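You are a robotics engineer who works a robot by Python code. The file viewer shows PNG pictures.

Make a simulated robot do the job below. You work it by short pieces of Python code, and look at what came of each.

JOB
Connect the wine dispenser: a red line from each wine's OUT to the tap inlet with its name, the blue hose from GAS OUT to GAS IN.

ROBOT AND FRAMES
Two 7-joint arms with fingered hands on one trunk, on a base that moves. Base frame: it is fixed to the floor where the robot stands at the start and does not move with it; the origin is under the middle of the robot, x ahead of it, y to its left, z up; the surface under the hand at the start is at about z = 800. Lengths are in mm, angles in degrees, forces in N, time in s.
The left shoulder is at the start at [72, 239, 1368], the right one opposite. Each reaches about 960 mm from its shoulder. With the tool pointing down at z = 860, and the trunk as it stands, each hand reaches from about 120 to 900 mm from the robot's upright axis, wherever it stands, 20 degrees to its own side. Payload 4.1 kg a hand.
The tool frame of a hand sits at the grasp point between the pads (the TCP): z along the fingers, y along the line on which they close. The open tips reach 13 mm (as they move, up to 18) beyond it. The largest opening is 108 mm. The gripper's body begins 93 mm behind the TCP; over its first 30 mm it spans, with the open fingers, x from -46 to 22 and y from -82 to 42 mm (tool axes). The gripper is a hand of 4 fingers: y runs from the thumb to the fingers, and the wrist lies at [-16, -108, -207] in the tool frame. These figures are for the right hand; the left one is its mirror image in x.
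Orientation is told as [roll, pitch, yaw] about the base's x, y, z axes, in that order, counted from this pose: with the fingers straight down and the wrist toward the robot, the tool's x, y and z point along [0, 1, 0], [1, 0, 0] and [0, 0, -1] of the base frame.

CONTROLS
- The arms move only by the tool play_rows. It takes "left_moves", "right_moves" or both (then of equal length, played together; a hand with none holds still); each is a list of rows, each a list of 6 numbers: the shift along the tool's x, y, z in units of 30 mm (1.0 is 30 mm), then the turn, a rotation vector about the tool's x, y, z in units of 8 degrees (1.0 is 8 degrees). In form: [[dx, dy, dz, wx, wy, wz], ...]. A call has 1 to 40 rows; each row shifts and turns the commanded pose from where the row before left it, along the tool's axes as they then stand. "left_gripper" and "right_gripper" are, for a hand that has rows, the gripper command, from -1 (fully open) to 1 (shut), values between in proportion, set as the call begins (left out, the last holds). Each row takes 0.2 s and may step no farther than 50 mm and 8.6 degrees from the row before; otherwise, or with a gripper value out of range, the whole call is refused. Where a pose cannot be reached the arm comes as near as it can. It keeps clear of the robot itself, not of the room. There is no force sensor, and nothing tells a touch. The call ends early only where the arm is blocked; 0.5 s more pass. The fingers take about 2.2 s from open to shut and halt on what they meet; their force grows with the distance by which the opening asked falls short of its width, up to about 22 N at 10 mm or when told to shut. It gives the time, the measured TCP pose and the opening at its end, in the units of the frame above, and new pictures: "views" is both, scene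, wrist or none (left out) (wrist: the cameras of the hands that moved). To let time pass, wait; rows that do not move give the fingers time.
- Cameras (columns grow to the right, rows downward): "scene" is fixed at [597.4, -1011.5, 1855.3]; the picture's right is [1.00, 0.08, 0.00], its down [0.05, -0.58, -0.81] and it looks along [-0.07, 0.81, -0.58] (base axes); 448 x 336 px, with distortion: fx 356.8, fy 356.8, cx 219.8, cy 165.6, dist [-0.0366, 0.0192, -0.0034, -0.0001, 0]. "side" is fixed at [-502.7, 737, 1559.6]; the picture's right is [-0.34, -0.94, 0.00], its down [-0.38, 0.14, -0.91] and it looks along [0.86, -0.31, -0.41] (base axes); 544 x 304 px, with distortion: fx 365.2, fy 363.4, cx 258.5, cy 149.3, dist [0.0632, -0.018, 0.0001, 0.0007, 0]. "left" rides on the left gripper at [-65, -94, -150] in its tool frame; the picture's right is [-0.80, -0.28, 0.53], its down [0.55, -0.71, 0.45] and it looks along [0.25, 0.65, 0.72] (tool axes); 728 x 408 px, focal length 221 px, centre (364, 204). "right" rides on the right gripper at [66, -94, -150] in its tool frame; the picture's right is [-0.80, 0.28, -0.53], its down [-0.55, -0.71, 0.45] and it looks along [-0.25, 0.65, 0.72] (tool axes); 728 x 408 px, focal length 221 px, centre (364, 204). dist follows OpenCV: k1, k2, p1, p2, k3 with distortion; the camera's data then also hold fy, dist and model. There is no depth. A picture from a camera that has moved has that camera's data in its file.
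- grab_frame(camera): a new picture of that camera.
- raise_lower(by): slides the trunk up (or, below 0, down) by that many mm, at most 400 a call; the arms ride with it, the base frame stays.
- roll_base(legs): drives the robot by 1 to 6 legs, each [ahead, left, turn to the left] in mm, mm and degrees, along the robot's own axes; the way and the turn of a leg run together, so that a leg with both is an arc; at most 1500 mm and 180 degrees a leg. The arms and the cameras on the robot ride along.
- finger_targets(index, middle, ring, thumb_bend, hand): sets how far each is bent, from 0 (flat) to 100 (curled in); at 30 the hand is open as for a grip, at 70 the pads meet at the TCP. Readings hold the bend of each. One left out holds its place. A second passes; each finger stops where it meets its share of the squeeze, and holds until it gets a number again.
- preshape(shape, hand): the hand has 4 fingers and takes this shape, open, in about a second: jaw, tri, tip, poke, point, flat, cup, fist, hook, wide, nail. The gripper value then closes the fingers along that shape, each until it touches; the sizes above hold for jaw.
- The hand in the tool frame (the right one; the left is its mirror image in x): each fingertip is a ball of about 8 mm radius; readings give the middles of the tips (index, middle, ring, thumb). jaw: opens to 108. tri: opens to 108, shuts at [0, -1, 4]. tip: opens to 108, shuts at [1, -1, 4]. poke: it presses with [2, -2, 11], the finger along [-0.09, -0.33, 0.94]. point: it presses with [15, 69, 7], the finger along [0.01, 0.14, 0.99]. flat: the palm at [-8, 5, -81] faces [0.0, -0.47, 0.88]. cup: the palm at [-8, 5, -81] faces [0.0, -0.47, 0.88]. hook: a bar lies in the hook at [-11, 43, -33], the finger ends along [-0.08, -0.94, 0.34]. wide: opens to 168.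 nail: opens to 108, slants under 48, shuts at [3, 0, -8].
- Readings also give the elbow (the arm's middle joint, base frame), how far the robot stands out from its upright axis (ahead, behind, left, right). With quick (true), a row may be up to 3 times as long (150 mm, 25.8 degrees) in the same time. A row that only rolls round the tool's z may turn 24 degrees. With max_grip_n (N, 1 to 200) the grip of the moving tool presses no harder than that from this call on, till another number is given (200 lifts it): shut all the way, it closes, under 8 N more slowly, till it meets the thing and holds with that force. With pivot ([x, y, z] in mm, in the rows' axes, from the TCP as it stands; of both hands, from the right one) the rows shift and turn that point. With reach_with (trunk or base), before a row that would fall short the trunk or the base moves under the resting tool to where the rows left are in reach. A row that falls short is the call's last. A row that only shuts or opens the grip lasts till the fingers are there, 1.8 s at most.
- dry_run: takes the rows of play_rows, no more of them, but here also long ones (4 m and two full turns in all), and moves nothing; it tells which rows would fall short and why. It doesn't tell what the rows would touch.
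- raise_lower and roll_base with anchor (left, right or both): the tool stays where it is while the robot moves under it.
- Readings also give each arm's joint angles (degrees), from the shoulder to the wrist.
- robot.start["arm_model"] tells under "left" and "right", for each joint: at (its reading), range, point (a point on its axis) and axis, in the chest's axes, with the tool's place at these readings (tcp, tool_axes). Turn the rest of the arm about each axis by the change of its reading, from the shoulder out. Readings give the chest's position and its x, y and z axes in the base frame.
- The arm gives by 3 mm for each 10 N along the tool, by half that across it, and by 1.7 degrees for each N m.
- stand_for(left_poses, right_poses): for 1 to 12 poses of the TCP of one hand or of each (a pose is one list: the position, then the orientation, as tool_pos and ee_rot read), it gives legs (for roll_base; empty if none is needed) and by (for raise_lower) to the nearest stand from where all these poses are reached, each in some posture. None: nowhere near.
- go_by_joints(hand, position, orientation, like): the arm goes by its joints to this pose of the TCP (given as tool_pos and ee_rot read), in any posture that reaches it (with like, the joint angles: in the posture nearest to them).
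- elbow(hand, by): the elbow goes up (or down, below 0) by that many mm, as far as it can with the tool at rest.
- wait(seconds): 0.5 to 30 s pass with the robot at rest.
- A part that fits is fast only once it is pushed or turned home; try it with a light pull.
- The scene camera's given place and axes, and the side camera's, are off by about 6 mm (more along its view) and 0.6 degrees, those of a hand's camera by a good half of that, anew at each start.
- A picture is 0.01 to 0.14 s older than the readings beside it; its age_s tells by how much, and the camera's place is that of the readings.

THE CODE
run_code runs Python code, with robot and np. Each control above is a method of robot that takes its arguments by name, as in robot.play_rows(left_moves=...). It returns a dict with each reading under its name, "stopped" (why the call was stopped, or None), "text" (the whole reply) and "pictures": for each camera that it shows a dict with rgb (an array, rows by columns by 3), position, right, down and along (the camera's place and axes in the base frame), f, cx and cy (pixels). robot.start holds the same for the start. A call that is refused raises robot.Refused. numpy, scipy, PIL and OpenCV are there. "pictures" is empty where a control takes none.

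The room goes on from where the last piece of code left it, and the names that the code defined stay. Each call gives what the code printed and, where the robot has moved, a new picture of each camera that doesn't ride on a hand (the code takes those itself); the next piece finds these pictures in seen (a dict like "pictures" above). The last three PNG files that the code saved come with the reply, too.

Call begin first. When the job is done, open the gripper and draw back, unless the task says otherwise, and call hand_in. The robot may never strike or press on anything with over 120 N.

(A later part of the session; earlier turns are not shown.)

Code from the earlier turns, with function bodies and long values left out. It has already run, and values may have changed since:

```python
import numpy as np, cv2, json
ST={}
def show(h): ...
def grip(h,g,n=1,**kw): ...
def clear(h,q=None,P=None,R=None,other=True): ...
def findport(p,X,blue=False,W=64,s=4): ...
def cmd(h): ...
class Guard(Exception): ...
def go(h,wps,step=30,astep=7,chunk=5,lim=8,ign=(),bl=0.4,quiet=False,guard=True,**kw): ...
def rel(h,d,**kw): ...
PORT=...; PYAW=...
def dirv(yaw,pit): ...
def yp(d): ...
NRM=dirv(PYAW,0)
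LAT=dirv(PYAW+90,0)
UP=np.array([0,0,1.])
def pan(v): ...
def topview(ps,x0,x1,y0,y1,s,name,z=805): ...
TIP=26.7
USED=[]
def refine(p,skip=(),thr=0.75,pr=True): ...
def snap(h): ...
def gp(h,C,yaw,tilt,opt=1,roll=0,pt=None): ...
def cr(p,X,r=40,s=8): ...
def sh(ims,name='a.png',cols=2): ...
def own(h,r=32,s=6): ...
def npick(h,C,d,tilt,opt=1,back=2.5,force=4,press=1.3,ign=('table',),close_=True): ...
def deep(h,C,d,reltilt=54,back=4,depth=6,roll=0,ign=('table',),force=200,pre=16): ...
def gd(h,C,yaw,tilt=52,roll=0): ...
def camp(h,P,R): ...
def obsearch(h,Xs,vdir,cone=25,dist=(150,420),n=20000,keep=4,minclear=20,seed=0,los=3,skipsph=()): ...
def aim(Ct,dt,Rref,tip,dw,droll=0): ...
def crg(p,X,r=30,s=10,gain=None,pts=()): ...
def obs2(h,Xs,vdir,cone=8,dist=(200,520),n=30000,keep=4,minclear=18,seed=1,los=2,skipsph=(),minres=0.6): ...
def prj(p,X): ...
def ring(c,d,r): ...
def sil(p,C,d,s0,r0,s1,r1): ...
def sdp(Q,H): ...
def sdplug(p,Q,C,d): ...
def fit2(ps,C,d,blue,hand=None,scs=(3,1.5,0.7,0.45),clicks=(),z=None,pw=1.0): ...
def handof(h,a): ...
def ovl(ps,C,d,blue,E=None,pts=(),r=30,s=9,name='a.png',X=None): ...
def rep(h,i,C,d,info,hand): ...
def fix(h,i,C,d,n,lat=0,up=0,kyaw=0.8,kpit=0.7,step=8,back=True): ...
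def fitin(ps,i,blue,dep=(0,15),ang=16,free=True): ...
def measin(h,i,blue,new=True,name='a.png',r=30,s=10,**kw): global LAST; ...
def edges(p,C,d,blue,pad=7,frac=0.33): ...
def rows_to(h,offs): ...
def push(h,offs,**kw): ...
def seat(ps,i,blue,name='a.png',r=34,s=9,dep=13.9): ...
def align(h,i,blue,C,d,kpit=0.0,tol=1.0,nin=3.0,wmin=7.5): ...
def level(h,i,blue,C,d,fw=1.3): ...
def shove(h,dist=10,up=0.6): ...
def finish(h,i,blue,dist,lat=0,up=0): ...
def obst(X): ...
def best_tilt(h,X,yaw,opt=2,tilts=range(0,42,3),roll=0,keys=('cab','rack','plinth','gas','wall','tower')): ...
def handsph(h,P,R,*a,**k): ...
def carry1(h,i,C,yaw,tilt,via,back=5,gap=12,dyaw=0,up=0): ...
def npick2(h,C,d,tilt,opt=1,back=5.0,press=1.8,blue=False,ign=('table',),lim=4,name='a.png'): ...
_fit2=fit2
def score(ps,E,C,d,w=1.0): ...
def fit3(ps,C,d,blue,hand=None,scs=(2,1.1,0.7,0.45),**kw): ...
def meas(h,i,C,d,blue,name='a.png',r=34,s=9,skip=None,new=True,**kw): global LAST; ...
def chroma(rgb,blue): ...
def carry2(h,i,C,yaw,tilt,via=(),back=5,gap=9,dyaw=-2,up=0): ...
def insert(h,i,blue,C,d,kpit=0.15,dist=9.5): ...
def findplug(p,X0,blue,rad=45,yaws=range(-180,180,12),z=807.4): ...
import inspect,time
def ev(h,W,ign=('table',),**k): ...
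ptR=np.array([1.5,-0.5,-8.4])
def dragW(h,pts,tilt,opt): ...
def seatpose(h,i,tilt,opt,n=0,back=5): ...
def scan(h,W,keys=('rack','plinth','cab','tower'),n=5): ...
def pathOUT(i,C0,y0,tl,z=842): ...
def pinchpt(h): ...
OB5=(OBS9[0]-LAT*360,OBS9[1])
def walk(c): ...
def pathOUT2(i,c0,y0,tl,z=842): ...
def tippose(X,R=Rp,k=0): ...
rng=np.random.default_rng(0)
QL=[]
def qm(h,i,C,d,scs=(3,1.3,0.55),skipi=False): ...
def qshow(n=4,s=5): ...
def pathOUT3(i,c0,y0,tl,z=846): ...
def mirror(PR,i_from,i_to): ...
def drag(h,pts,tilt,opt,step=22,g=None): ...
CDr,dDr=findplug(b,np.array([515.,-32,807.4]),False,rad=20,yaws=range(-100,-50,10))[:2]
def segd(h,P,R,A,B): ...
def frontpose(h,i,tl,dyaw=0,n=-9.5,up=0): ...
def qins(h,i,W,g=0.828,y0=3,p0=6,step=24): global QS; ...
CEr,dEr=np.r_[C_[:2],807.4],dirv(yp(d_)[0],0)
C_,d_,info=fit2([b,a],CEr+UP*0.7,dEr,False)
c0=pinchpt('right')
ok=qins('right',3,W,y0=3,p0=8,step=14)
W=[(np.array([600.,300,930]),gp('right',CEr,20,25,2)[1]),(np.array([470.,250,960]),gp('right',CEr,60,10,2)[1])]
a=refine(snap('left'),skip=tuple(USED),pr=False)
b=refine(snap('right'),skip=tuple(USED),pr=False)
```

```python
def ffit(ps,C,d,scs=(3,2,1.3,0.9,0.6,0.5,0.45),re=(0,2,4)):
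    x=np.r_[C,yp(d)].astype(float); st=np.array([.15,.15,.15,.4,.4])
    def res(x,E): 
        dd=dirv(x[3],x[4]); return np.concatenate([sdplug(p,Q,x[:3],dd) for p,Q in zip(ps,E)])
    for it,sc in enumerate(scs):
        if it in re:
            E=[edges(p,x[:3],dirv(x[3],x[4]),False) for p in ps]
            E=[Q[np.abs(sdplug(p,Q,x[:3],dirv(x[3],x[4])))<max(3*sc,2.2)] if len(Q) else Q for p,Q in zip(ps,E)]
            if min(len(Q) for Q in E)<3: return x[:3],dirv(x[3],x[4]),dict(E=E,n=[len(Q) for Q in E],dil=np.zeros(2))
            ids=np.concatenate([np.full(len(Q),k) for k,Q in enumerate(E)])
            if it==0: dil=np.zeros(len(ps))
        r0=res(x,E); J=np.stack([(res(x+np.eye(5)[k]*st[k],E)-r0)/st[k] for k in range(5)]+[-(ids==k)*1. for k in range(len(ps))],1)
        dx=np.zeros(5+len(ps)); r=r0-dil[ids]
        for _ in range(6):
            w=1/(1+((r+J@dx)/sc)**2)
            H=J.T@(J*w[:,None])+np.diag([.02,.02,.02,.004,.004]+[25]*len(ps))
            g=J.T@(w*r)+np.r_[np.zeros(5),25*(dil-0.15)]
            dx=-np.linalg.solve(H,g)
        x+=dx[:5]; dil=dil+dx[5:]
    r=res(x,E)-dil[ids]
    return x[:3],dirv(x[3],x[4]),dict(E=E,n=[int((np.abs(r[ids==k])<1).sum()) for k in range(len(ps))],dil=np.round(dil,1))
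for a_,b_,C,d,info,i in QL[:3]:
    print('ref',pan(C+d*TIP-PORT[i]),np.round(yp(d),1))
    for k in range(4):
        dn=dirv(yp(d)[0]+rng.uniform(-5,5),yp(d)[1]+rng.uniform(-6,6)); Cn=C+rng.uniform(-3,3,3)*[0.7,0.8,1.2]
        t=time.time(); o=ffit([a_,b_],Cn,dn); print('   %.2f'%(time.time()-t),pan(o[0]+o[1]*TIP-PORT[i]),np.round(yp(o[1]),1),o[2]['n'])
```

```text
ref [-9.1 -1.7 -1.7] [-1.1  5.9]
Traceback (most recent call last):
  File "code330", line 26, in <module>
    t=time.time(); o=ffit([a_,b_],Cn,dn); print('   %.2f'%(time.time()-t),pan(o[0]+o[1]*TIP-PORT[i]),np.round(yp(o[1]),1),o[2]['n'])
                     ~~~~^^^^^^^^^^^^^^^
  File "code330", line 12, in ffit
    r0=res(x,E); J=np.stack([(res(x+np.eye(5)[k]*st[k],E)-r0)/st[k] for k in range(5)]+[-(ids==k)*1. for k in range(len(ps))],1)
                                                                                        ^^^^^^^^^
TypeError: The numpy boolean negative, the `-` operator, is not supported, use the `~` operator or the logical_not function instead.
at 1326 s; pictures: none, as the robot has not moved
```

```python
def ffit(ps,C,d,scs=(3,2,1.3,0.9,0.6,0.5,0.45),re=(0,2,4)):
    x=np.r_[C,yp(d)].astype(float); st=np.array([.15,.15,.15,.4,.4]); dil=np.zeros(len(ps))
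    def res(x,E): 
        dd=dirv(x[3],x[4]); return np.concatenate([sdplug(p,Q,x[:3],dd) for p,Q in zip(ps,E)])
    for it,sc in enumerate(scs):
        if it in re:
            E=[edges(p,x[:3],dirv(x[3],x[4]),False) for p in ps]
            E=[Q[np.abs(sdplug(p,Q,x[:3],dirv(x[3],x[4])))<max(3*sc,2.2)] if len(Q) else Q for p,Q in zip(ps,E)]
            if min(len(Q) for Q in E)<3: return x[:3],dirv(x[3],x[4]),dict(E=E,n=[len(Q) for Q in E],dil=np.zeros(2))
            ids=np.concatenate([np.full(len(Q),k) for k,Q in enumerate(E)])
        r0=res(x,E); J=np.stack([(res(x+np.eye(5)[k]*st[k],E)-r0)/st[k] for k in range(5)]+[(ids==k)*-1. for k in range(len(ps))],1)
        dx=np.zeros(5+len(ps)); r=r0-dil[ids]
        for _ in range(6):
            w=1/(1+((r+J@dx)/sc)**2)
            H=J.T@(J*w[:,None])+np.diag([.02,.02,.02,.004,.004]+[25]*len(ps))
            g=J.T@(w*r)+np.r_[np.zeros(5),25*(dil-0.15)]
            dx=-np.linalg.solve(H,g)
        x+=dx[:5]; dil=dil+dx[5:]
    r=res(x,E)-dil[ids]
    return x[:3],dirv(x[3],x[4]),dict(E=E,n=[int((np.abs(r[ids==k])<1).sum()) for k in range(len(ps))],dil=np.round(dil,1))
for a_,b_,C,d,info,i in QL[:3]:
    print('ref',pan(C+d*TIP-PORT[i]),np.round(yp(d),1))
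    for k in range(4):
        dn=dirv(yp(d)[0]+rng.uniform(-5,5),yp(d)[1]+rng.uniform(-6,6)); Cn=C+rng.uniform(-3,3,3)*[0.7,0.8,1.2]
        t=time.time(); o=ffit([a_,b_],Cn,dn); print('   %.2f'%(time.time()-t),pan(o[0]+o[1]*TIP-PORT[i]),np.round(yp(o[1]),1),o[2]['n'])
```

```text
ref [-9.1 -1.7 -1.7] [-1.1  5.9]
   0.16 [-9.2 -2.3 -2.2] [-2.7  4.4] [88, 54]
   0.14 [-9.2 -2.3 -2.2] [-2.7  4.4] [88, 54]
   0.17 [-14.6   8.   11.4] [17.6 23.4] [67, 35]
   0.14 [-9.1 -0.9 -1.7] [0.9 5.8] [79, 53]
ref [-2.4  3.1  0.5] [1.7 8.7]
   0.17 [-2.5  2.9  0.4] [0.9 8.3] [81, 60]
   0.15 [-2.5  2.9  0.4] [0.9 8.3] [81, 60]
   0.12 [-2.5  2.9  0.4] [0.9 8.3] [81, 60]
   0.12 [-4.3  5.5  5.3] [ 4. 15.] [76, 50]
ref [-2.8  1.5  0.4] [ 1.6 10.8]
   0.12 [-2.9  1.1  0.2] [ 0.4 10.5] [77, 64]
   0.12 [-2.9  1.1  0.2] [ 0.4 10.4] [78, 64]
   0.12 [-4.   3.3  4.5] [ 3.4 16.1] [74, 63]
   0.12 [-4.7  4.6  6.2] [ 5.9 18.6] [69, 63]
at 1326 s; pictures: none, as the robot has not moved
```

```python
def mfit(ps,C,d,offs=((0,0),(-2.5,-3),(2.5,3))):
    best=None
    for du,dp in offs:
        y,p=yp(d); o=ffit(ps,C+UP*du,dirv(y,p+dp),scs=(3,2,1.3,0.8,0.55,0.45),re=(0,2,4))
        E=[edges(q,o[0],o[1],False) for q in ps]
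        s=sum(np.exp(-((sdplug(q,Q,o[0],o[1])-0.15)/0.6)**2).sum() for q,Q in zip(ps,E) if len(Q))
        if best is None or s>best[0]: best=(s,o)
    return best[1]
for a_,b_,C,d,info,i in QL[:3]:
    print('ref',pan(C+d*TIP-PORT[i]),np.round(yp(d),1))
    for k in range(6):
        dn=dirv(yp(d)[0]+rng.uniform(-5,5),yp(d)[1]+rng.uniform(-6,6)); Cn=C+rng.uniform(-3,3,3)*[0.7,0.8,1.2]
        t=time.time(); o=mfit([a_,b_],Cn,dn); print('   %.2f'%(time.time()-t),pan(o[0]+o[1]*TIP-PORT[i]),np.round(yp(o[1]),1),o[2]['n'])
```

```text
ref [-9.1 -1.7 -1.7] [-1.1  5.9]
   0.50 [-9.1 -1.  -1.7] [0.5 5.7] [80, 53]
   0.32 [-9.2 -2.3 -2.2] [-2.8  4.4] [88, 54]
   0.32 [-8.5  0.  -1.5] [3.  6.1] [73, 52]
   0.32 [-9.2  2.6 -0.8] [10.  8.] [68, 53]
   0.35 [-9.2 -2.2 -2.1] [-2.4  4.6] [87, 54]
   0.34 [-9.2 -2.  -2.1] [-2.   4.7] [87, 54]
ref [-2.4  3.1  0.5] [1.7 8.7]
   0.46 [-2.6  3.5  0.8] [2.2 9.1] [82, 61]
   0.36 [-2.6  3.5  0.8] [2.2 9.1] [82, 61]
   0.37 [-2.5  2.8  0.3] [0.6 8.2] [80, 59]
   0.33 [-2.6  3.5  0.8] [2.2 9.1] [82, 61]
   0.41 [-2.6  3.5  0.8] [2.2 9.1] [82, 61]
   0.35 [-2.5  2.8  0.4] [0.6 8.2] [80, 59]
ref [-2.8  1.5  0.4] [ 1.6 10.8]
   0.51 [-2.9  1.   0.2] [ 0.2 10.4] [79, 64]
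   0.51 [-2.9  1.2  0.3] [ 0.7 10.6] [77, 65]
   0.53 [-2.9  1.2  0.3] [ 0.7 10.6] [76, 65]
   0.53 [-3.7  2.7  3.4] [ 2.5 14.6] [74, 60]
   0.37 [-2.9  1.3  0.3] [ 1.  10.7] [75, 65]
   0.46 [-2.9  1.4  0.4] [ 1.2 10.7] [75, 65]
at 1326 s; pictures: none, as the robot has not moved
```

```python
def qm2(h,i,C,d,mode,skipi=False):
    o='right' if h=='left' else 'left'
    a=snap(h); b=snap(o)
    a=refine(a,skip=tuple(USED)+((i,) if skipi else ()),pr=False)
    C,d,info=mfit([a,b],C,d) if mode==0 else _fit2([a,b],C,d,False,scs=(1.6,0.6))
    e=rep(h,i,C,d,info,handof(h,a)); QL.append((a,b,C,d,info,i))
    if ST[h+'_grip_width']<8.2 or info['n'][0]<35: raise Guard('lost?')
    return C,d,e
def qins2(h,i,W,g,y0=3,p0=6,step=16):
    QL.clear()
    try:
        grip(h,g,max_grip_n=200)
        go(h,W,ign=('table',),chunk=40,step=step,astep=7,lim=2,quiet=True,guard=False)
        dn=dirv(PYAW+y0,p0); C,d,e=qm2(h,i,pinchpt(h)+dn*5.5-UP*2.2,dn,0)
        for k in range(2):
            push(h,[(-3.0-e[0],-e[1],-e[2]+0.3)])
            C,d,e=qm2(h,i,PORT[i]-NRM*3-d*TIP,d,1,True)
            if max(abs(e[1]),abs(e[2]))<3.6: break
        else: raise Guard('not aligned')
        la,u=-e[1],-e[2]+0.4; n0=-1.6-e[0]
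        push(h,[(n0,la,u),(n0+2.6,la,u),(n0+6.4,la,u)])
        C,d,e=qm2(h,i,PORT[i]+NRM*3.3-d*TIP,d,1,True)
        if not(e[0]>2.2 and max(abs(e[1]),abs(e[2]))<2.5): raise Guard('not in?')
        y,p=yp(d); y-=PYAW
        if abs(p)>4.5 or abs(y)>4.5:
            la,u=27*np.sin(np.radians(y))*0.9,27*np.sin(np.radians(p))*0.8
            push(h,[(0.4,la*.5,u*.5),(1.0,la,u)])
        shove(h,9.5,0.3)
        return True
    except Guard as ex:
        print('GUARD',ex); return False
    finally:
        qshow()
CEr,dEr=np.array([742.,333,807.4]),dirv(12,0)
P,R=gp('right',CEr+UP*2,12,30,2,pt=ptR)
W=[(np.array([600.,300,920]),gp('right',CEr,20,25,2)[1]),(P+UP*45-dEr*45,R)]; print(ev('right',W))
go('right',W,quiet=True,ign=('table',)); show('right')
a=refine(snap('left'),skip=tuple(USED),pr=True); b=refine(snap('right'),skip=tuple(USED),pr=True)
C_,d_,info=fit2([b,a],CEr,dEr,False); print(C_,yp(d_),info['n'])
ovl([b,a],C_,d_,False,E=info['E'],r=40,s=6)
for y in (12,4):
  for tl in (26,31):
    P,R=gp('right',np.r_[C_[:2],809.5]-dEr*5.5,y,tl,2,pt=ptR)
    print(y,tl,{k:(round(v[0]),v[1]) for k,v in clear('right',P=P,R=R,other=False).items() if k in('tower','plinth','cab')},'Cplug',segd('right',P,R,PORT[2],PORT[2]-NRM*36),'Ccord',segd('right',P,R,PORT[2]-NRM*36,np.array([670,250,825.])))
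```

```text
err 0 marg 12 clear 53 ('plinth', 14, 11) q [ 20.  14. -51.  81. -22. -89. 142.] elb [ 310.  186. 1040.]
right [700.5 324.  846.3] [ 30.    0.  -78.5] w 27.4 elb [ 308.6  185.7 1038.6] q [ 19.   14.  -50.4  82.4 -22.6 -89.5 142.2] t 1329.9
refine left ports [3] marks 7 e [ 0.5  0.1 -0.  -0.1 -0.   0. ] med res 0.06 px
refine right ports [0, 3] marks 13 e [-0.1  0.1 -0.  -0.   0.   0.1] med res 0.09 px
[741.  331.5 808. ] [15.3  0.1] [101, 92]
12 26 {'plinth': (16, 14), 'cab': (50, 0), 'tower': (106, 0)} Cplug (-5, 10) Ccord (-4, 10)
12 31 {'plinth': (16, 14), 'cab': (64, 0), 'tower': (117, 0)} Cplug (-5, 10) Ccord (-5, 10)
4 26 {'plinth': (19, 14), 'cab': (35, 0), 'tower': (97, 0)} Cplug (-4, 10) Ccord (-4, 10)
4 31 {'plinth': (19, 14), 'cab': (50, 0), 'tower': (108, 0)} Cplug (-3, 10) Ccord (-3, 10)
at 1330 s; pictures: scene, side, a.png
```

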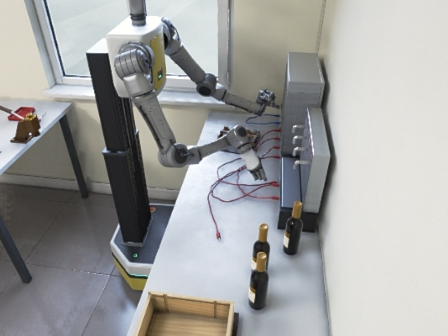

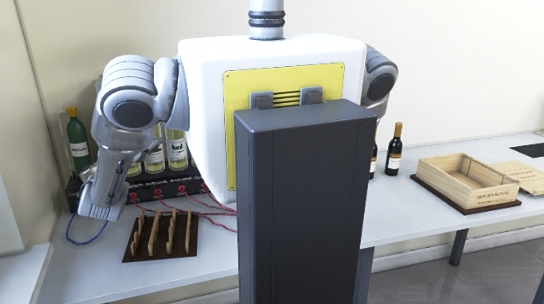

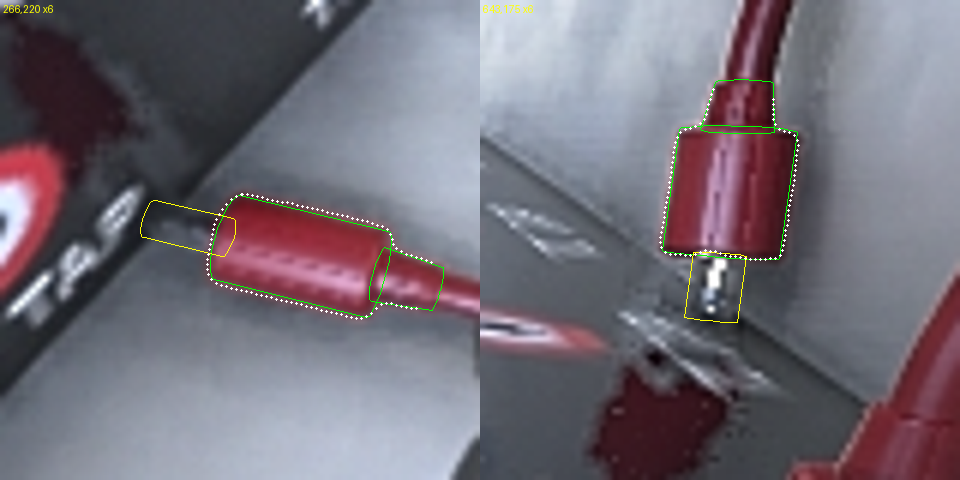

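```python
CEr,dEr=np.r_[C_[:2],807.4],dirv(yp(d_)[0],0)
topview([b],600,800,200,420,4,'b.png',z=805)
Cc=[PORT[2]-NRM*36,np.array([700,268,834.]),np.array([670,245,823.]),np.array([640,218,815.])]
for bk in (6,20,35,50):
  for y in (15,-5,-20):
    P,R=gp('right',np.r_[CEr[:2],809.5]-dEr*bk,y,26,2,pt=ptR)
    print(bk,y,{k:(round(v[0]),v[1]) for k,v in clear('right',P=P,R=R,other=False).items() if k in('plinth','cab')},'Cplug',segd('right',P,R,PORT[2],PORT[2]-NRM*36),'Ccord',min(segd('right',P,R,u,v)[0]+4 for u,v in zip(Cc[:-1],Cc[1:])))
Cs,rs=handsph('right',np.zeros(3),np.eye(3)); print(np.round(Cs[10]),rs[10],ST['right_fingertips'])
```

```text
6 15 {'plinth': (15, 14), 'cab': (55, 0)} Cplug (-5, 10) Ccord 0
6 -5 {'plinth': (23, 14), 'cab': (20, 0)} Cplug (0, 10) Ccord 4
6 -20 {'plinth': (18, 15), 'cab': (-1, 0)} Cplug (11, 10) Ccord 12
20 15 {'plinth': (28, 14), 'cab': (69, 0)} Cplug (-6, 10) Ccord -4
20 -5 {'plinth': (36, 14), 'cab': (34, 0)} Cplug (7, 10) Ccord 4
20 -20 {'plinth': (31, 15), 'cab': (12, 0)} Cplug (19, 10) Ccord 12
35 15 {'plinth': (42, 14), 'cab': (84, 0)} Cplug (5, 10) Ccord -3
35 -5 {'plinth': (50, 14), 'cab': (49, 0)} Cplug (20, 10) Ccord 5
35 -20 {'plinth': (45, 15), 'cab': (26, 0)} Cplug (30, 10) Ccord 16
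50 15 {'plinth': (57, 14), 'cab': (99, 0)} Cplug (19, 10) Ccord 0
50 -5 {'plinth': (64, 14), 'cab': (64, 0)} Cplug (33, 10) Ccord 12
50 -20 {'plinth': (60, 15), 'cab': (41, 0)} Cplug (41, 14) Ccord 22
[  2.  40. -42.] 11.0 [[1.3, 21.8, -7.1], [-10.2, -4.6, -51.2], [-26.9, -8.4, -59.7], [0.0, -21.4, -8.9]]
at 1330 s; pictures: b.png
```

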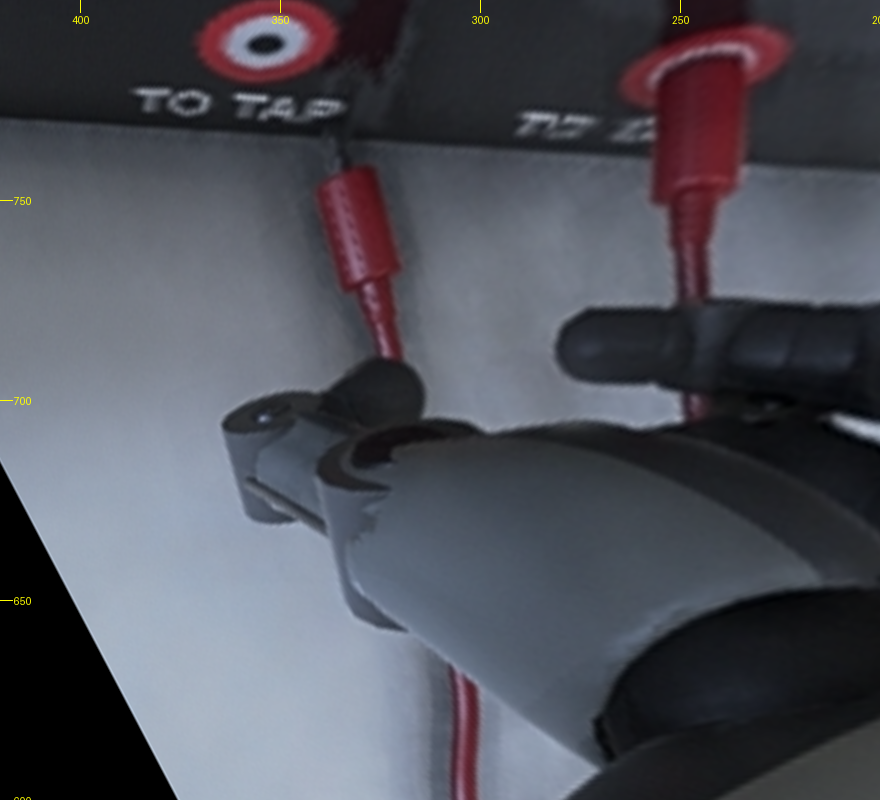

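```python
Xc=np.r_[CEr[:2],809.8]-dEr*27+LAT*8
P,R=gp('right',Xc,-8,26,2,pt=ptR)
print(ev('right',[(P+UP*30,R),(P,R)]),segd('right',P,R,PORT[2],PORT[2]-NRM*36))
go('right',[(P+UP*30,R),(P,R)],quiet=True,ign=('table',),step=10,lim=2)
grip('right',1.0,n=2,max_grip_n=6); print(ST['right_grip_width'])
W=dragW('right',[(Xc+np.array([-15,15,1.2]),-4),(Xc+np.array([-30,48,1.2]),4)],26,2)
go('right',W,quiet=True,ign=('table',),step=8,lim=2,chunk=40)
grip('right',0.48,max_grip_n=200)
rel('right',UP*40,ign=('table',),quiet=True); rel('right',-NRM*20,quiet=True)
a=refine(snap('left'),skip=tuple(USED),pr=False); b=refine(snap('right'),skip=tuple(USED),pr=False)
topview([b],600,800,230,450,4,'b.png',z=805)
C_,d_=findplug(b,np.array([720.,370,807.4]),False,rad=35,yaws=range(-30,70,10))[:2]
C_,d_,info=fit2([b,a],C_,d_,False); print(C_,yp(d_),info['n'])
```

```text
err 0 marg 17 clear 34 ('cab', 0, 2) q [ 28.   1. -45.  56. -19. -93. 155.] elb [ 354.  275. 1056.] (18, 10)
6.0
plug [718.3 348.  807.4] [19.4  0.1] [93]
[718.2 347.9 807.4] [19.2 -0.3] [92, 84]
at 1338 s; pictures: scene, side, b.png, a.png
```

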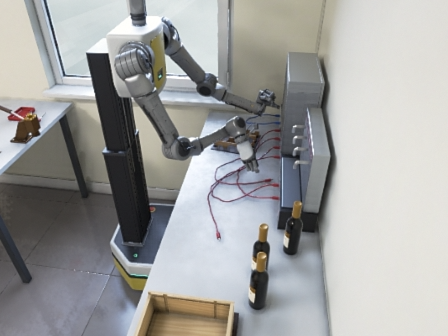

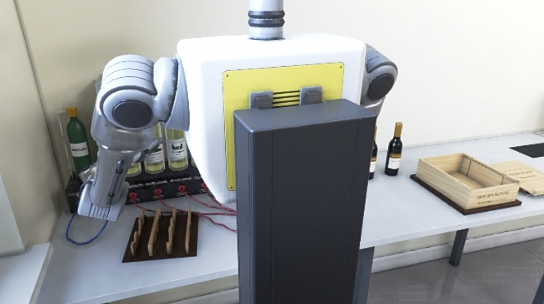

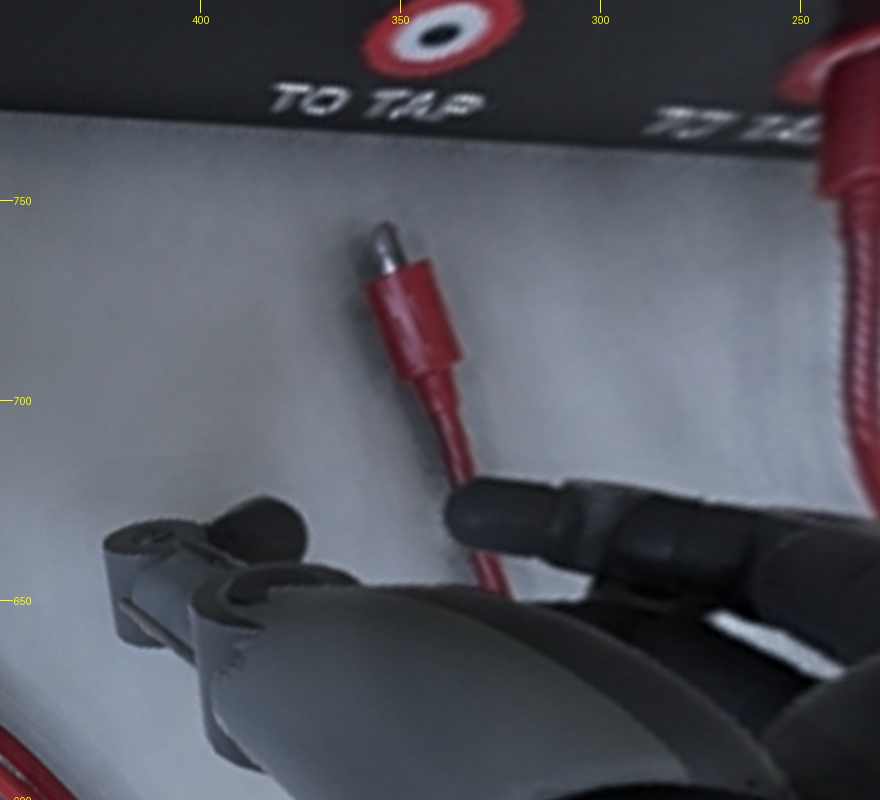

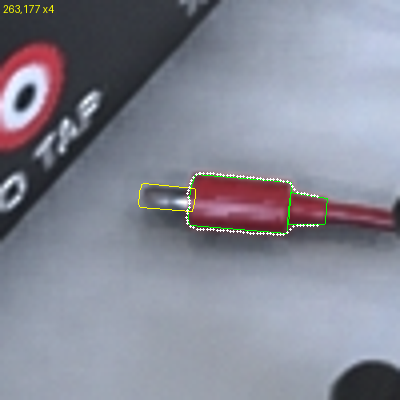

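```python
CEr,dEr=np.r_[C_[:2],807.4],dirv(yp(d_)[0],0)
P,R=gp('right',np.r_[CEr[:2],809.5]-dEr*5.5,17,29,2,pt=ptR)
print(segd('right',P,R,PORT[2],PORT[2]-NRM*36),min(segd('right',P,R,u,v)[0]+4 for u,v in zip(Cc[:-1],Cc[1:])))
npick2('right',CEr,dirv(17,0),29,opt=2,back=5.5,press=4.5); show('right')
a=refine(snap('left'),skip=tuple(USED),pr=False); b=refine(snap('right'),skip=tuple(USED),pr=False)
C_,d_,info=fit2([b,a],CEr+UP*0.7,dEr,False); print(C_,yp(d_),info['n']); rep('right',3,C_,d_,info,handof('right',b))
ovl([b,a],C_,d_,False,E=info['E'],r=40,s=6)
```

```text
(15, 10) 17
off [-0.4 -0.3  0. ] lag z 1.3 mid z 810.3 ax 4.8 lat 0.4 yaw 2.7 map ax 5.3 lat -0.1 [77]
right [715.6 347.4 801.3] [ 29.    0.1 -72.8] w 29.6 elb [ 318.8  208.4 1042.8] q [ 21.5  12.  -53.6  71.5 -21.6 -79.9 143.8] t 1341.4
[717.1 348.9 808.5] [18.  -1.3] [84, 62]
t 1341.4 w 29.6 tip n -24.8 lat -6.7 up -32.4 | yaw 21.6 pit -1.3 | off ax 4.6 lat 1.0 up -1.8 [84, 62] [0.7 0.3]
at 1341 s; pictures: scene, side, a.png
```

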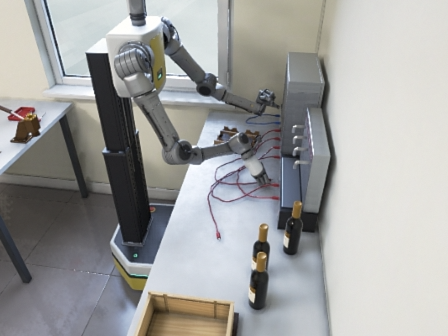

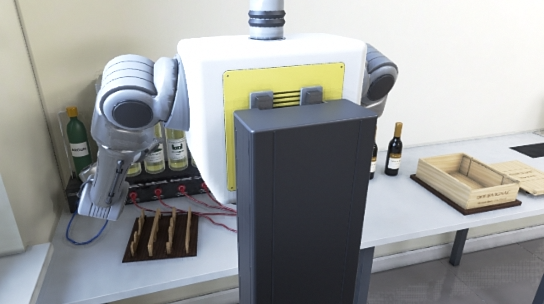

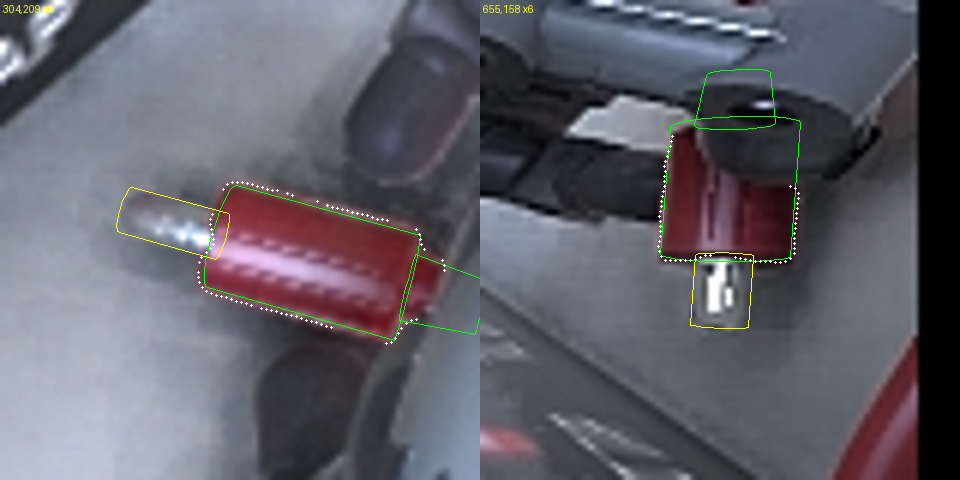

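```python
c0=pinchpt('right')
W=dragW('right',[((c0[0]+1,c0[1]+2,822),14)],29,2)+[frontpose('right',3,30,-5,n=-8,up=-1)]
print(ev('right',W))
ok=qins2('right',3,W,0.858,y0=3,p0=7,step=14); print(ok)
```

```text
err 0 marg 14 clear 31 ('plinth', 15, 4) q [ 30.  -2. -46.  56. -21. -95. 158.] elb [ 363.  296. 1065.]
t 1344.1 w 13.2 tip n -8.0 lat -2.5 up -2.2 | yaw 3.3 pit 7.1 | off ax 4.8 lat -0.8 up -2.8 [78, 50] [0.1 0. ]
lag [ 1.2 -0.4 -2.6] w 13.1
t 1346.0 w 13.1 tip n -1.0 lat 1.0 up 0.2 | yaw 5.2 pit 10.0 | off ax 5.6 lat -1.1 up -3.9 [80, 60] [ 0.1 -0. ]
lag [-0.7 -0.2 -2.1] w 13.0
t 1348.2 w 13.0 tip n 3.0 lat -0.2 up -0.3 | yaw 4.1 pit 9.2 | off ax 4.2 lat -0.4 up -5.0 [91, 45] [ 0.1 -0. ]
lag [ 0.2 -1.9 -1.1] w 11.1
lag [-4.3  0.6 -1.8] w 8.7
True
at 1351 s; pictures: scene, side, t.png, a.png
```

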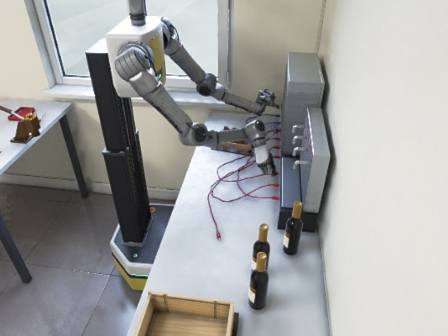

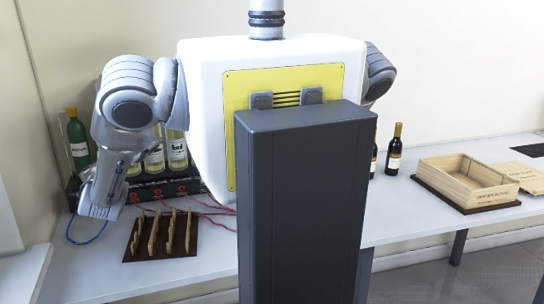

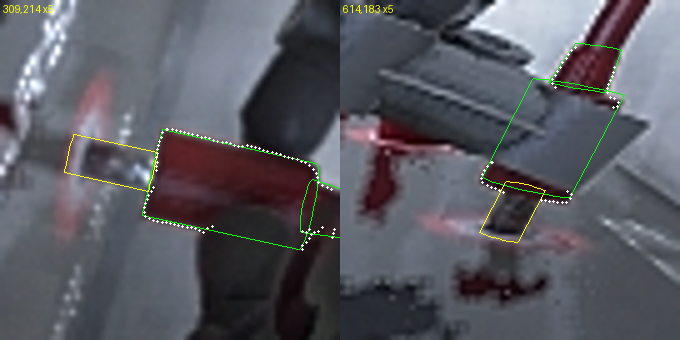

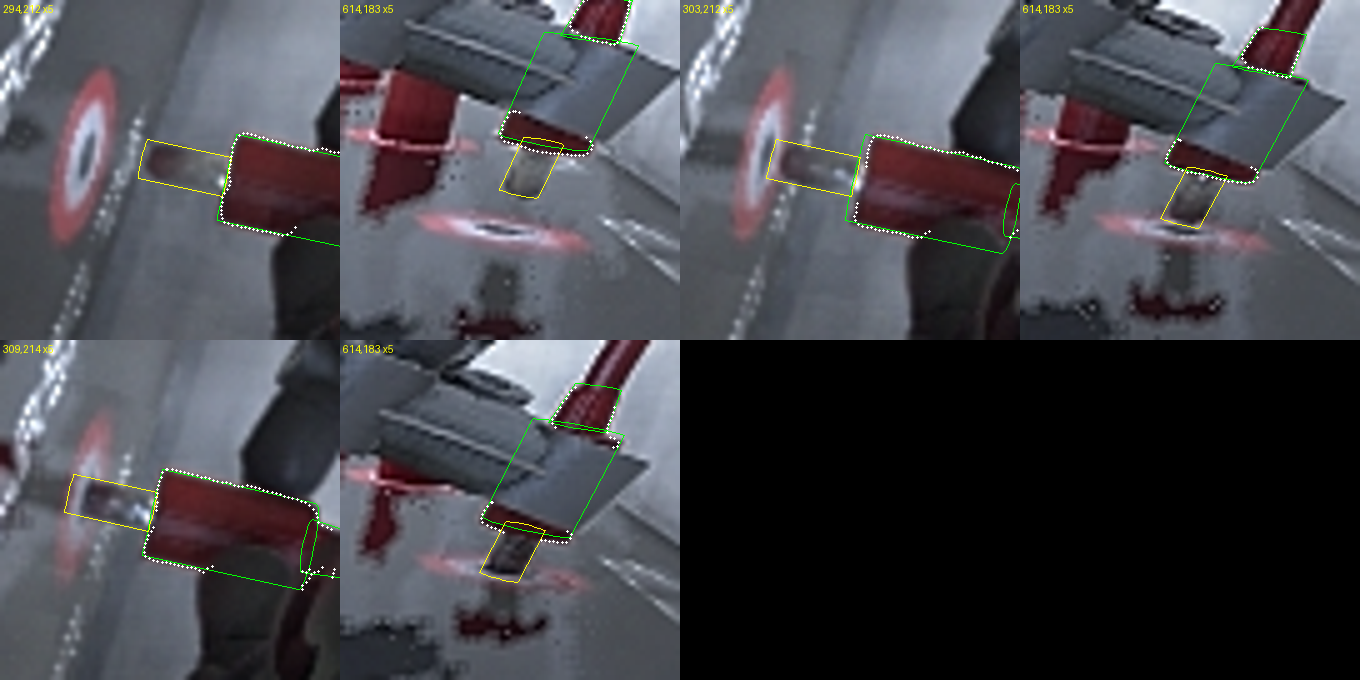

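```python
C1,d1,e=measin('right',3,False,dep=(3,14),ang=14,name='a.png')
```

```text
t 1350.9 w 8.7 tip n 9.0 lat -1.2 up -1.6 | yaw -3.0 pit 1.5 | off ax 2.7 lat -1.2 up -5.3 [76, 39] [ 0.1 -0. ]
at 1351 s; pictures: a.png
```

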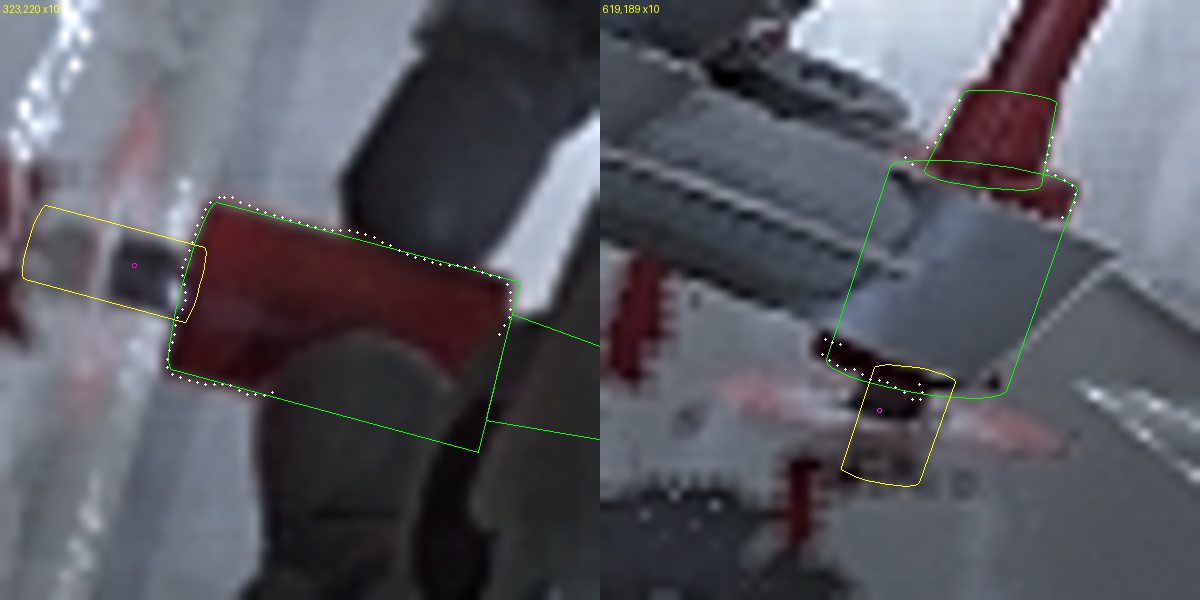

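```python
finish('right',3,False,7.5,up=-1.2)
```

```text
lag [-5.3 -0.7 -2.2] w 10.1
lag [-2.2 -0.6 -2.1] w 10.1
tMar gap 0.2 lat 1.1 up -1.1 [73, 33]
at 1356 s; pictures: scene, side, a.png
```

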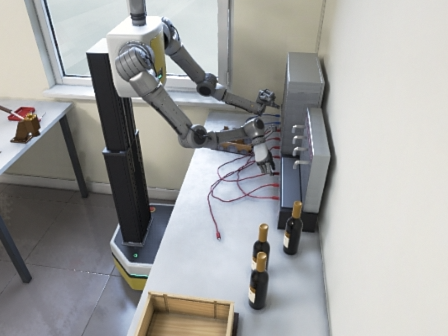

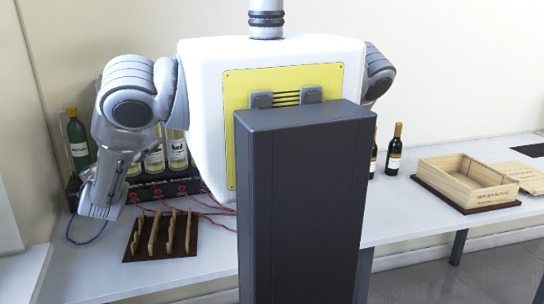

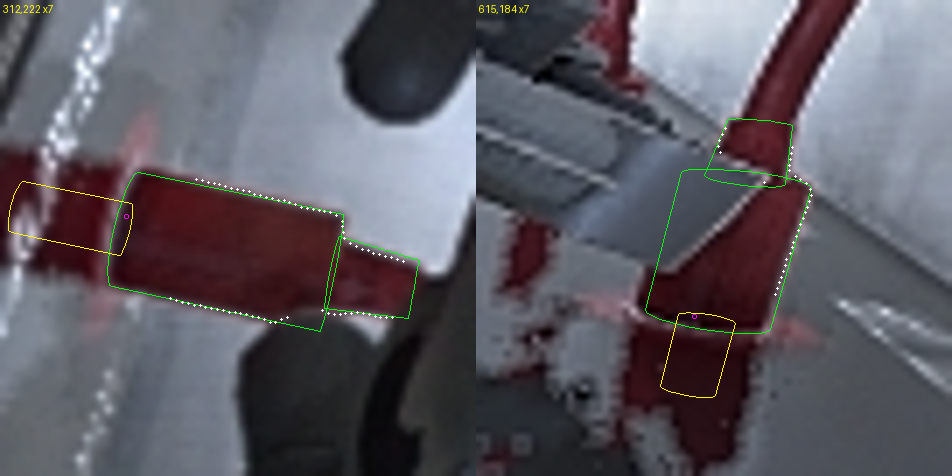

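```python
USED.append(3)
rel('right',UP*50-NRM*40,ign=('table','plinth'),quiet=True)
P,R=gp('right',CDr+UP*2,-55,31,2,pt=ptR)
W=[(np.array([590.,150,900]),gp('right',CEr,-20,31,2)[1]),(P+UP*35-dDr*35,R)]; print(ev('right',W))
go('right',W,quiet=True,ign=('table',)); show('right')
b=refine(snap('right'),skip=tuple(USED),pr=True)
topview([b],400,750,-200,200,2.4,'b.png',z=805)
C_,d_,info=fit2([b],CDr,dDr,False,z=807.4); print(C_,yp(d_),info['n'])
ovl([b],C_,d_,False,E=info['E'],r=50,s=5)
```

```text
err 0 marg 2 clear 69 ('cab', 0, 0) q [   1.   20.  -18.   90.  -19. -113.  167.] elb [ 192.  123. 1025.]
right [504.9   3.3 835.9] [  31.1   -0.1 -145. ] w 28.2 elb [ 187.5  171.3 1014.6] q [   0.    12.3   -9.    88.6  -30.2 -108.1  158. ] t 1363.5
refine: no landmarks
[512.6 -26.4 807.4] [-77.4  -1. ] [85]
at 1363 s; pictures: scene, side, b.png, a.png
```

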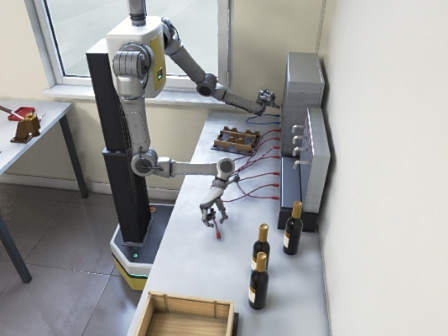

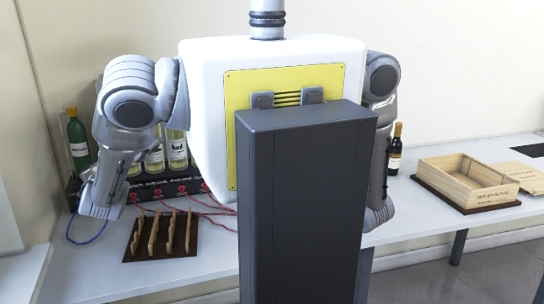

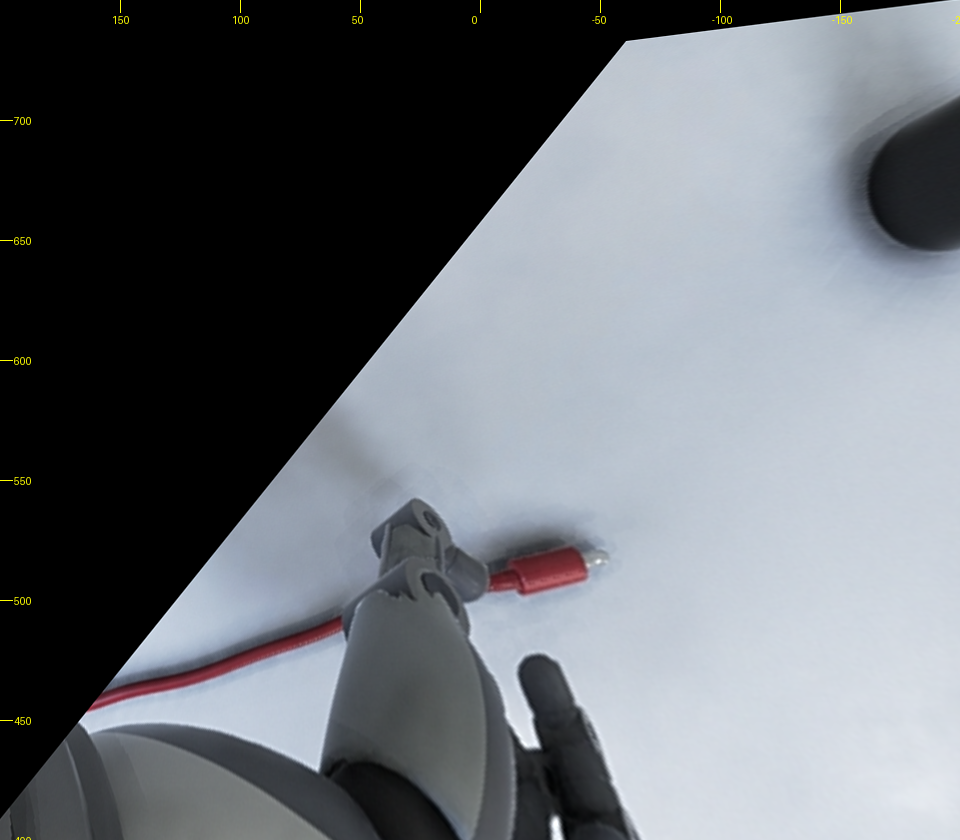

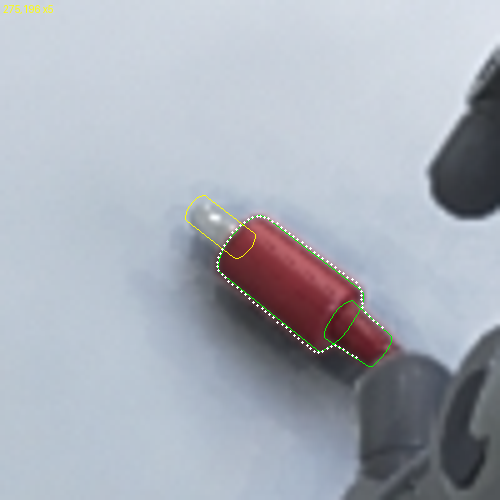

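```python
CDr,dDr=C_.copy(),d_.copy()
npick2('right',CDr,dirv(-66,0),31,opt=2,back=3,press=3); show('right')
c0=pinchpt('right')
pts=[((c0[0]+2,c0[1],820),-64),((580,-10,820),-38),((660,35,820),-8),((712,85,820),10),((700,105,818),14),((698,106,810.5),14)]
drag('right',pts,31,2,g=0.85,step=20)
grip('right',0.48,max_grip_n=200)
rel('right',UP*45,ign=('table',),quiet=True)
go('right',[(cmd('right')[0]+np.array([-60,10,10]),gp('right',CDr,-10,30,2)[1])],quiet=True)
b=refine(snap('right'),skip=tuple(USED),pr=True)
topview([b],520,800,-30,260,3,'b.png',z=805)
```

```text
off [0.3 0.3 0. ] lag z 0.9 mid z 810.4 ax 1.1 lat -0.7 yaw -6.1 map ax 0.8 lat -1.9 [86]
right [513.3 -27.9 802.5] [  31.2    0.2 -156.4] w 28.3 elb [ 232.8  176.5 1017.1] q [   6.4   11.3   -2.7   74.2  -27.8 -105.6  166.1] t 1365.8
err 0 marg 14 clear 24 ('plinth', 14, 12) q [  8.  25. -30.  79. -22. -62. 130.] elb [ 240.  100. 1040.]
w 11.3 t 1370.5
refine right ports [0] marks 11 e [ 0.  -1.3 -1.4  0.1  0.1  0.1] med res 0.09 px
at 1375 s; pictures: scene, side, a.png, b.png
```

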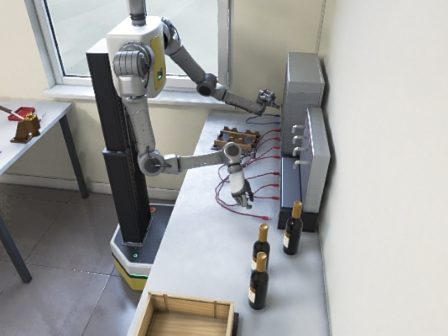

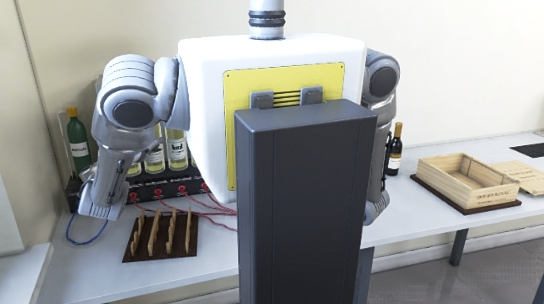

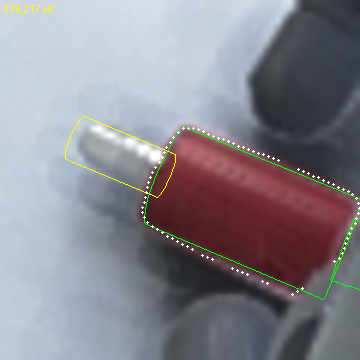

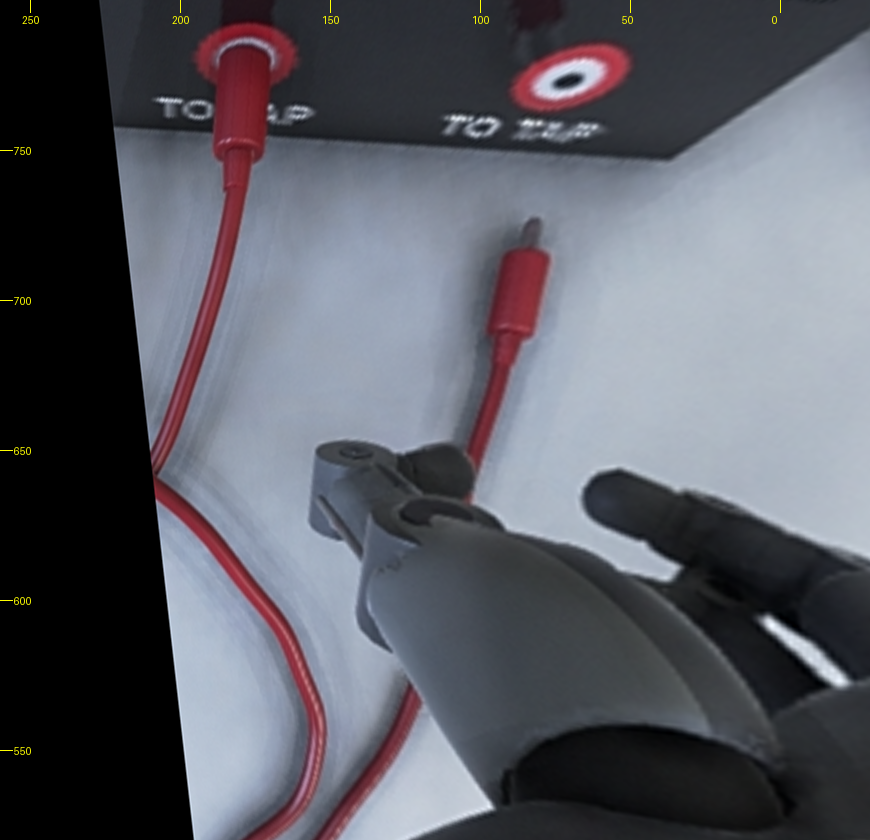

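```python
O0=mirror(OB5,5,0); print(ev('left',[O0]))
C_,d_,info=fit2([b],np.array([700.,88,807.4]),dirv(-11,0),False,z=807.4); print(C_,yp(d_),info['n'])
assert info['n'][0]>60
CDr,dDr=C_.copy(),dirv(yp(d_)[0],0)
P,R=gp('right',np.r_[CDr[:2],809.5]-dDr*5.5,yp(dDr)[0],29,2,pt=ptR)
print(segd('right',P,R,PORT[1],PORT[1]-NRM*36),segd('right',P,R,PORT[1]-NRM*36,np.array([660,205,820.])))
npick2('right',CDr,dDr,29,opt=2,back=5.5,press=4); show('right')
print(ev('left',[O0]))
go('left',[O0],quiet=True); show('left')
a=refine(snap('left'),skip=tuple(USED),pr=True); b=refine(snap('right'),skip=tuple(USED),pr=True)
C_,d_,info=fit2([b,a],CDr+UP*0.7,dDr,False); print(C_,yp(d_),info['n']); rep('right',0,C_,d_,info,handof('right',b))
ovl([b,a],C_,d_,False,E=info['E'],r=50,s=6)
```

```text
err 0 marg 21 clear 29 ('cab', 15, 0) q [ 27.  -2. -15.  49. -49.  72.  10.] elb [ 359.  684. 1058.]
[700.7  88.6 807.4] [-13.1  -1.1] [87]
(41, 9) (38, 9)
off [-0. -0.  0.] lag z 1.1 mid z 809.1 ax 4.9 lat -0.3 yaw 0.7 map ax 5.3 lat 0.1 [110]
right [698.4  90.3 801.9] [  29.3   -0.1 -103.2] w 29.4 elb [ 279.5  172.8 1032.4] q [ 13.8  13.8 -21.2  68.9 -28.5 -79.8 141.2] t 1377.7
err 0 marg 21 clear 29 ('cab', 15, 0) q [ 27.  -2. -15.  49. -49.  72.  10.] elb [ 360.  685. 1060.]
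left [ 726.1  383.7 1056.5] [  90.   -44.5 -143.7] w 26.7 elb [ 353.7  687.1 1058.6] q [ 26.5  -1.7 -17.2  50.8 -48.4  70.5  10.2] t 1380.7
refine left ports [] marks 3 e [-1.5  0.2  0.5 -0.2  0.1 -0.1] med res 0.14 px
refine right ports [0] marks 7 e [-0.2  0.2 -0.2  0.1  0.1  0.1] med res 0.09 px
[699.9  89.1 807.9] [-13.1  -0.5] [109, 45]
t 1380.7 w 29.1 tip n -24.0 lat -11.2 up -32.6 | yaw -9.5 pit -0.5 | off ax 5.1 lat 1.0 up -1.3 [109, 45] [ 0.5 -0.1]
at 1381 s; pictures: scene, side, a.png
```

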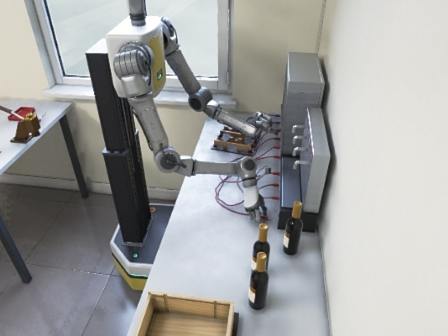

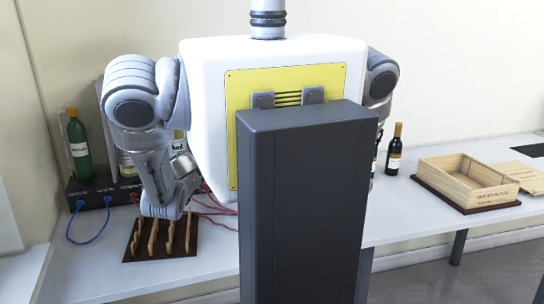

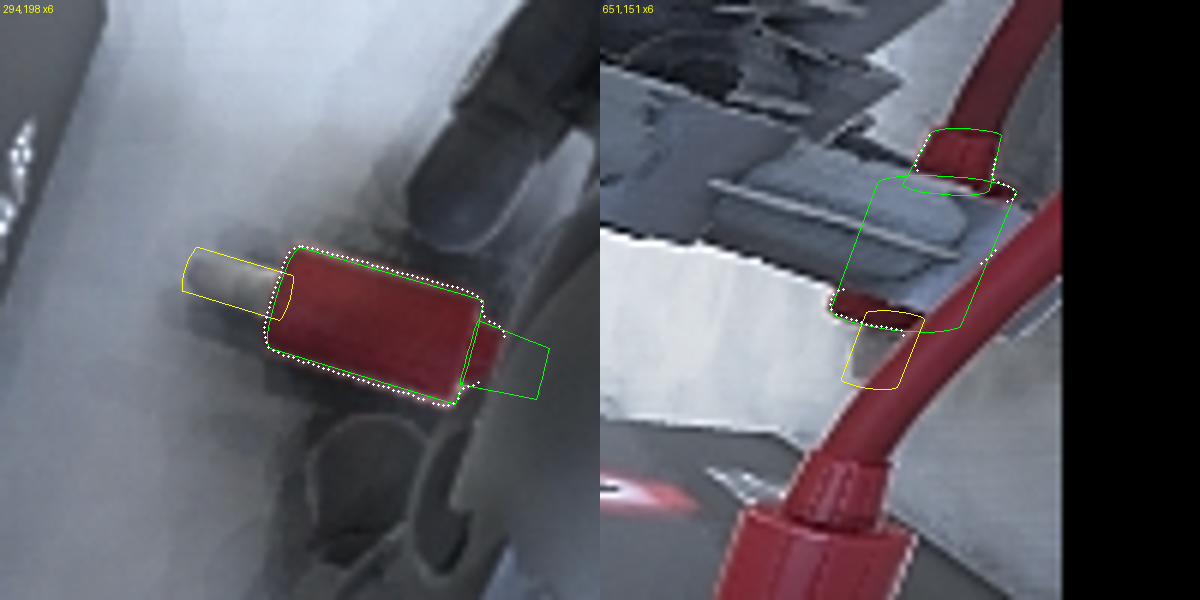

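```python
th=np.linspace(0,2*np.pi,16,endpoint=False)
ringpts=[PORT[0]+15*(np.cos(t)*LAT+np.sin(t)*UP) for t in th]+[PORT[0]]
sh([crg(a,PORT[0],r=30,s=14,pts=ringpts),crg(b,PORT[0],r=30,s=14,pts=ringpts)])
print(findport(a,0) if True else '')
```

```text
Traceback (most recent call last):
  File "code343", line 3, in <module>
    sh([crg(a,PORT[0],r=30,s=14,pts=ringpts),crg(b,PORT[0],r=30,s=14,pts=ringpts)])
        ~~~^^^^^^^^^^^^^^^^^^^^^^^^^^^^^^^^^
  File "code134", line 6, in crg
    for Xi,col in pts:
        ^^^^^^
ValueError: too many values to unpack (expected 2)
at 1381 s; pictures: none, as the robot has not moved
```

```python
rp=[(x,'yellow') for x in ringpts]
sh([crg(a,PORT[0],r=30,s=10,pts=rp),crg(b,PORT[0],r=30,s=10,pts=rp)])
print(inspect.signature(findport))
```

```text
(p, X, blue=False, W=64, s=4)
at 1381 s; pictures: a.png
```

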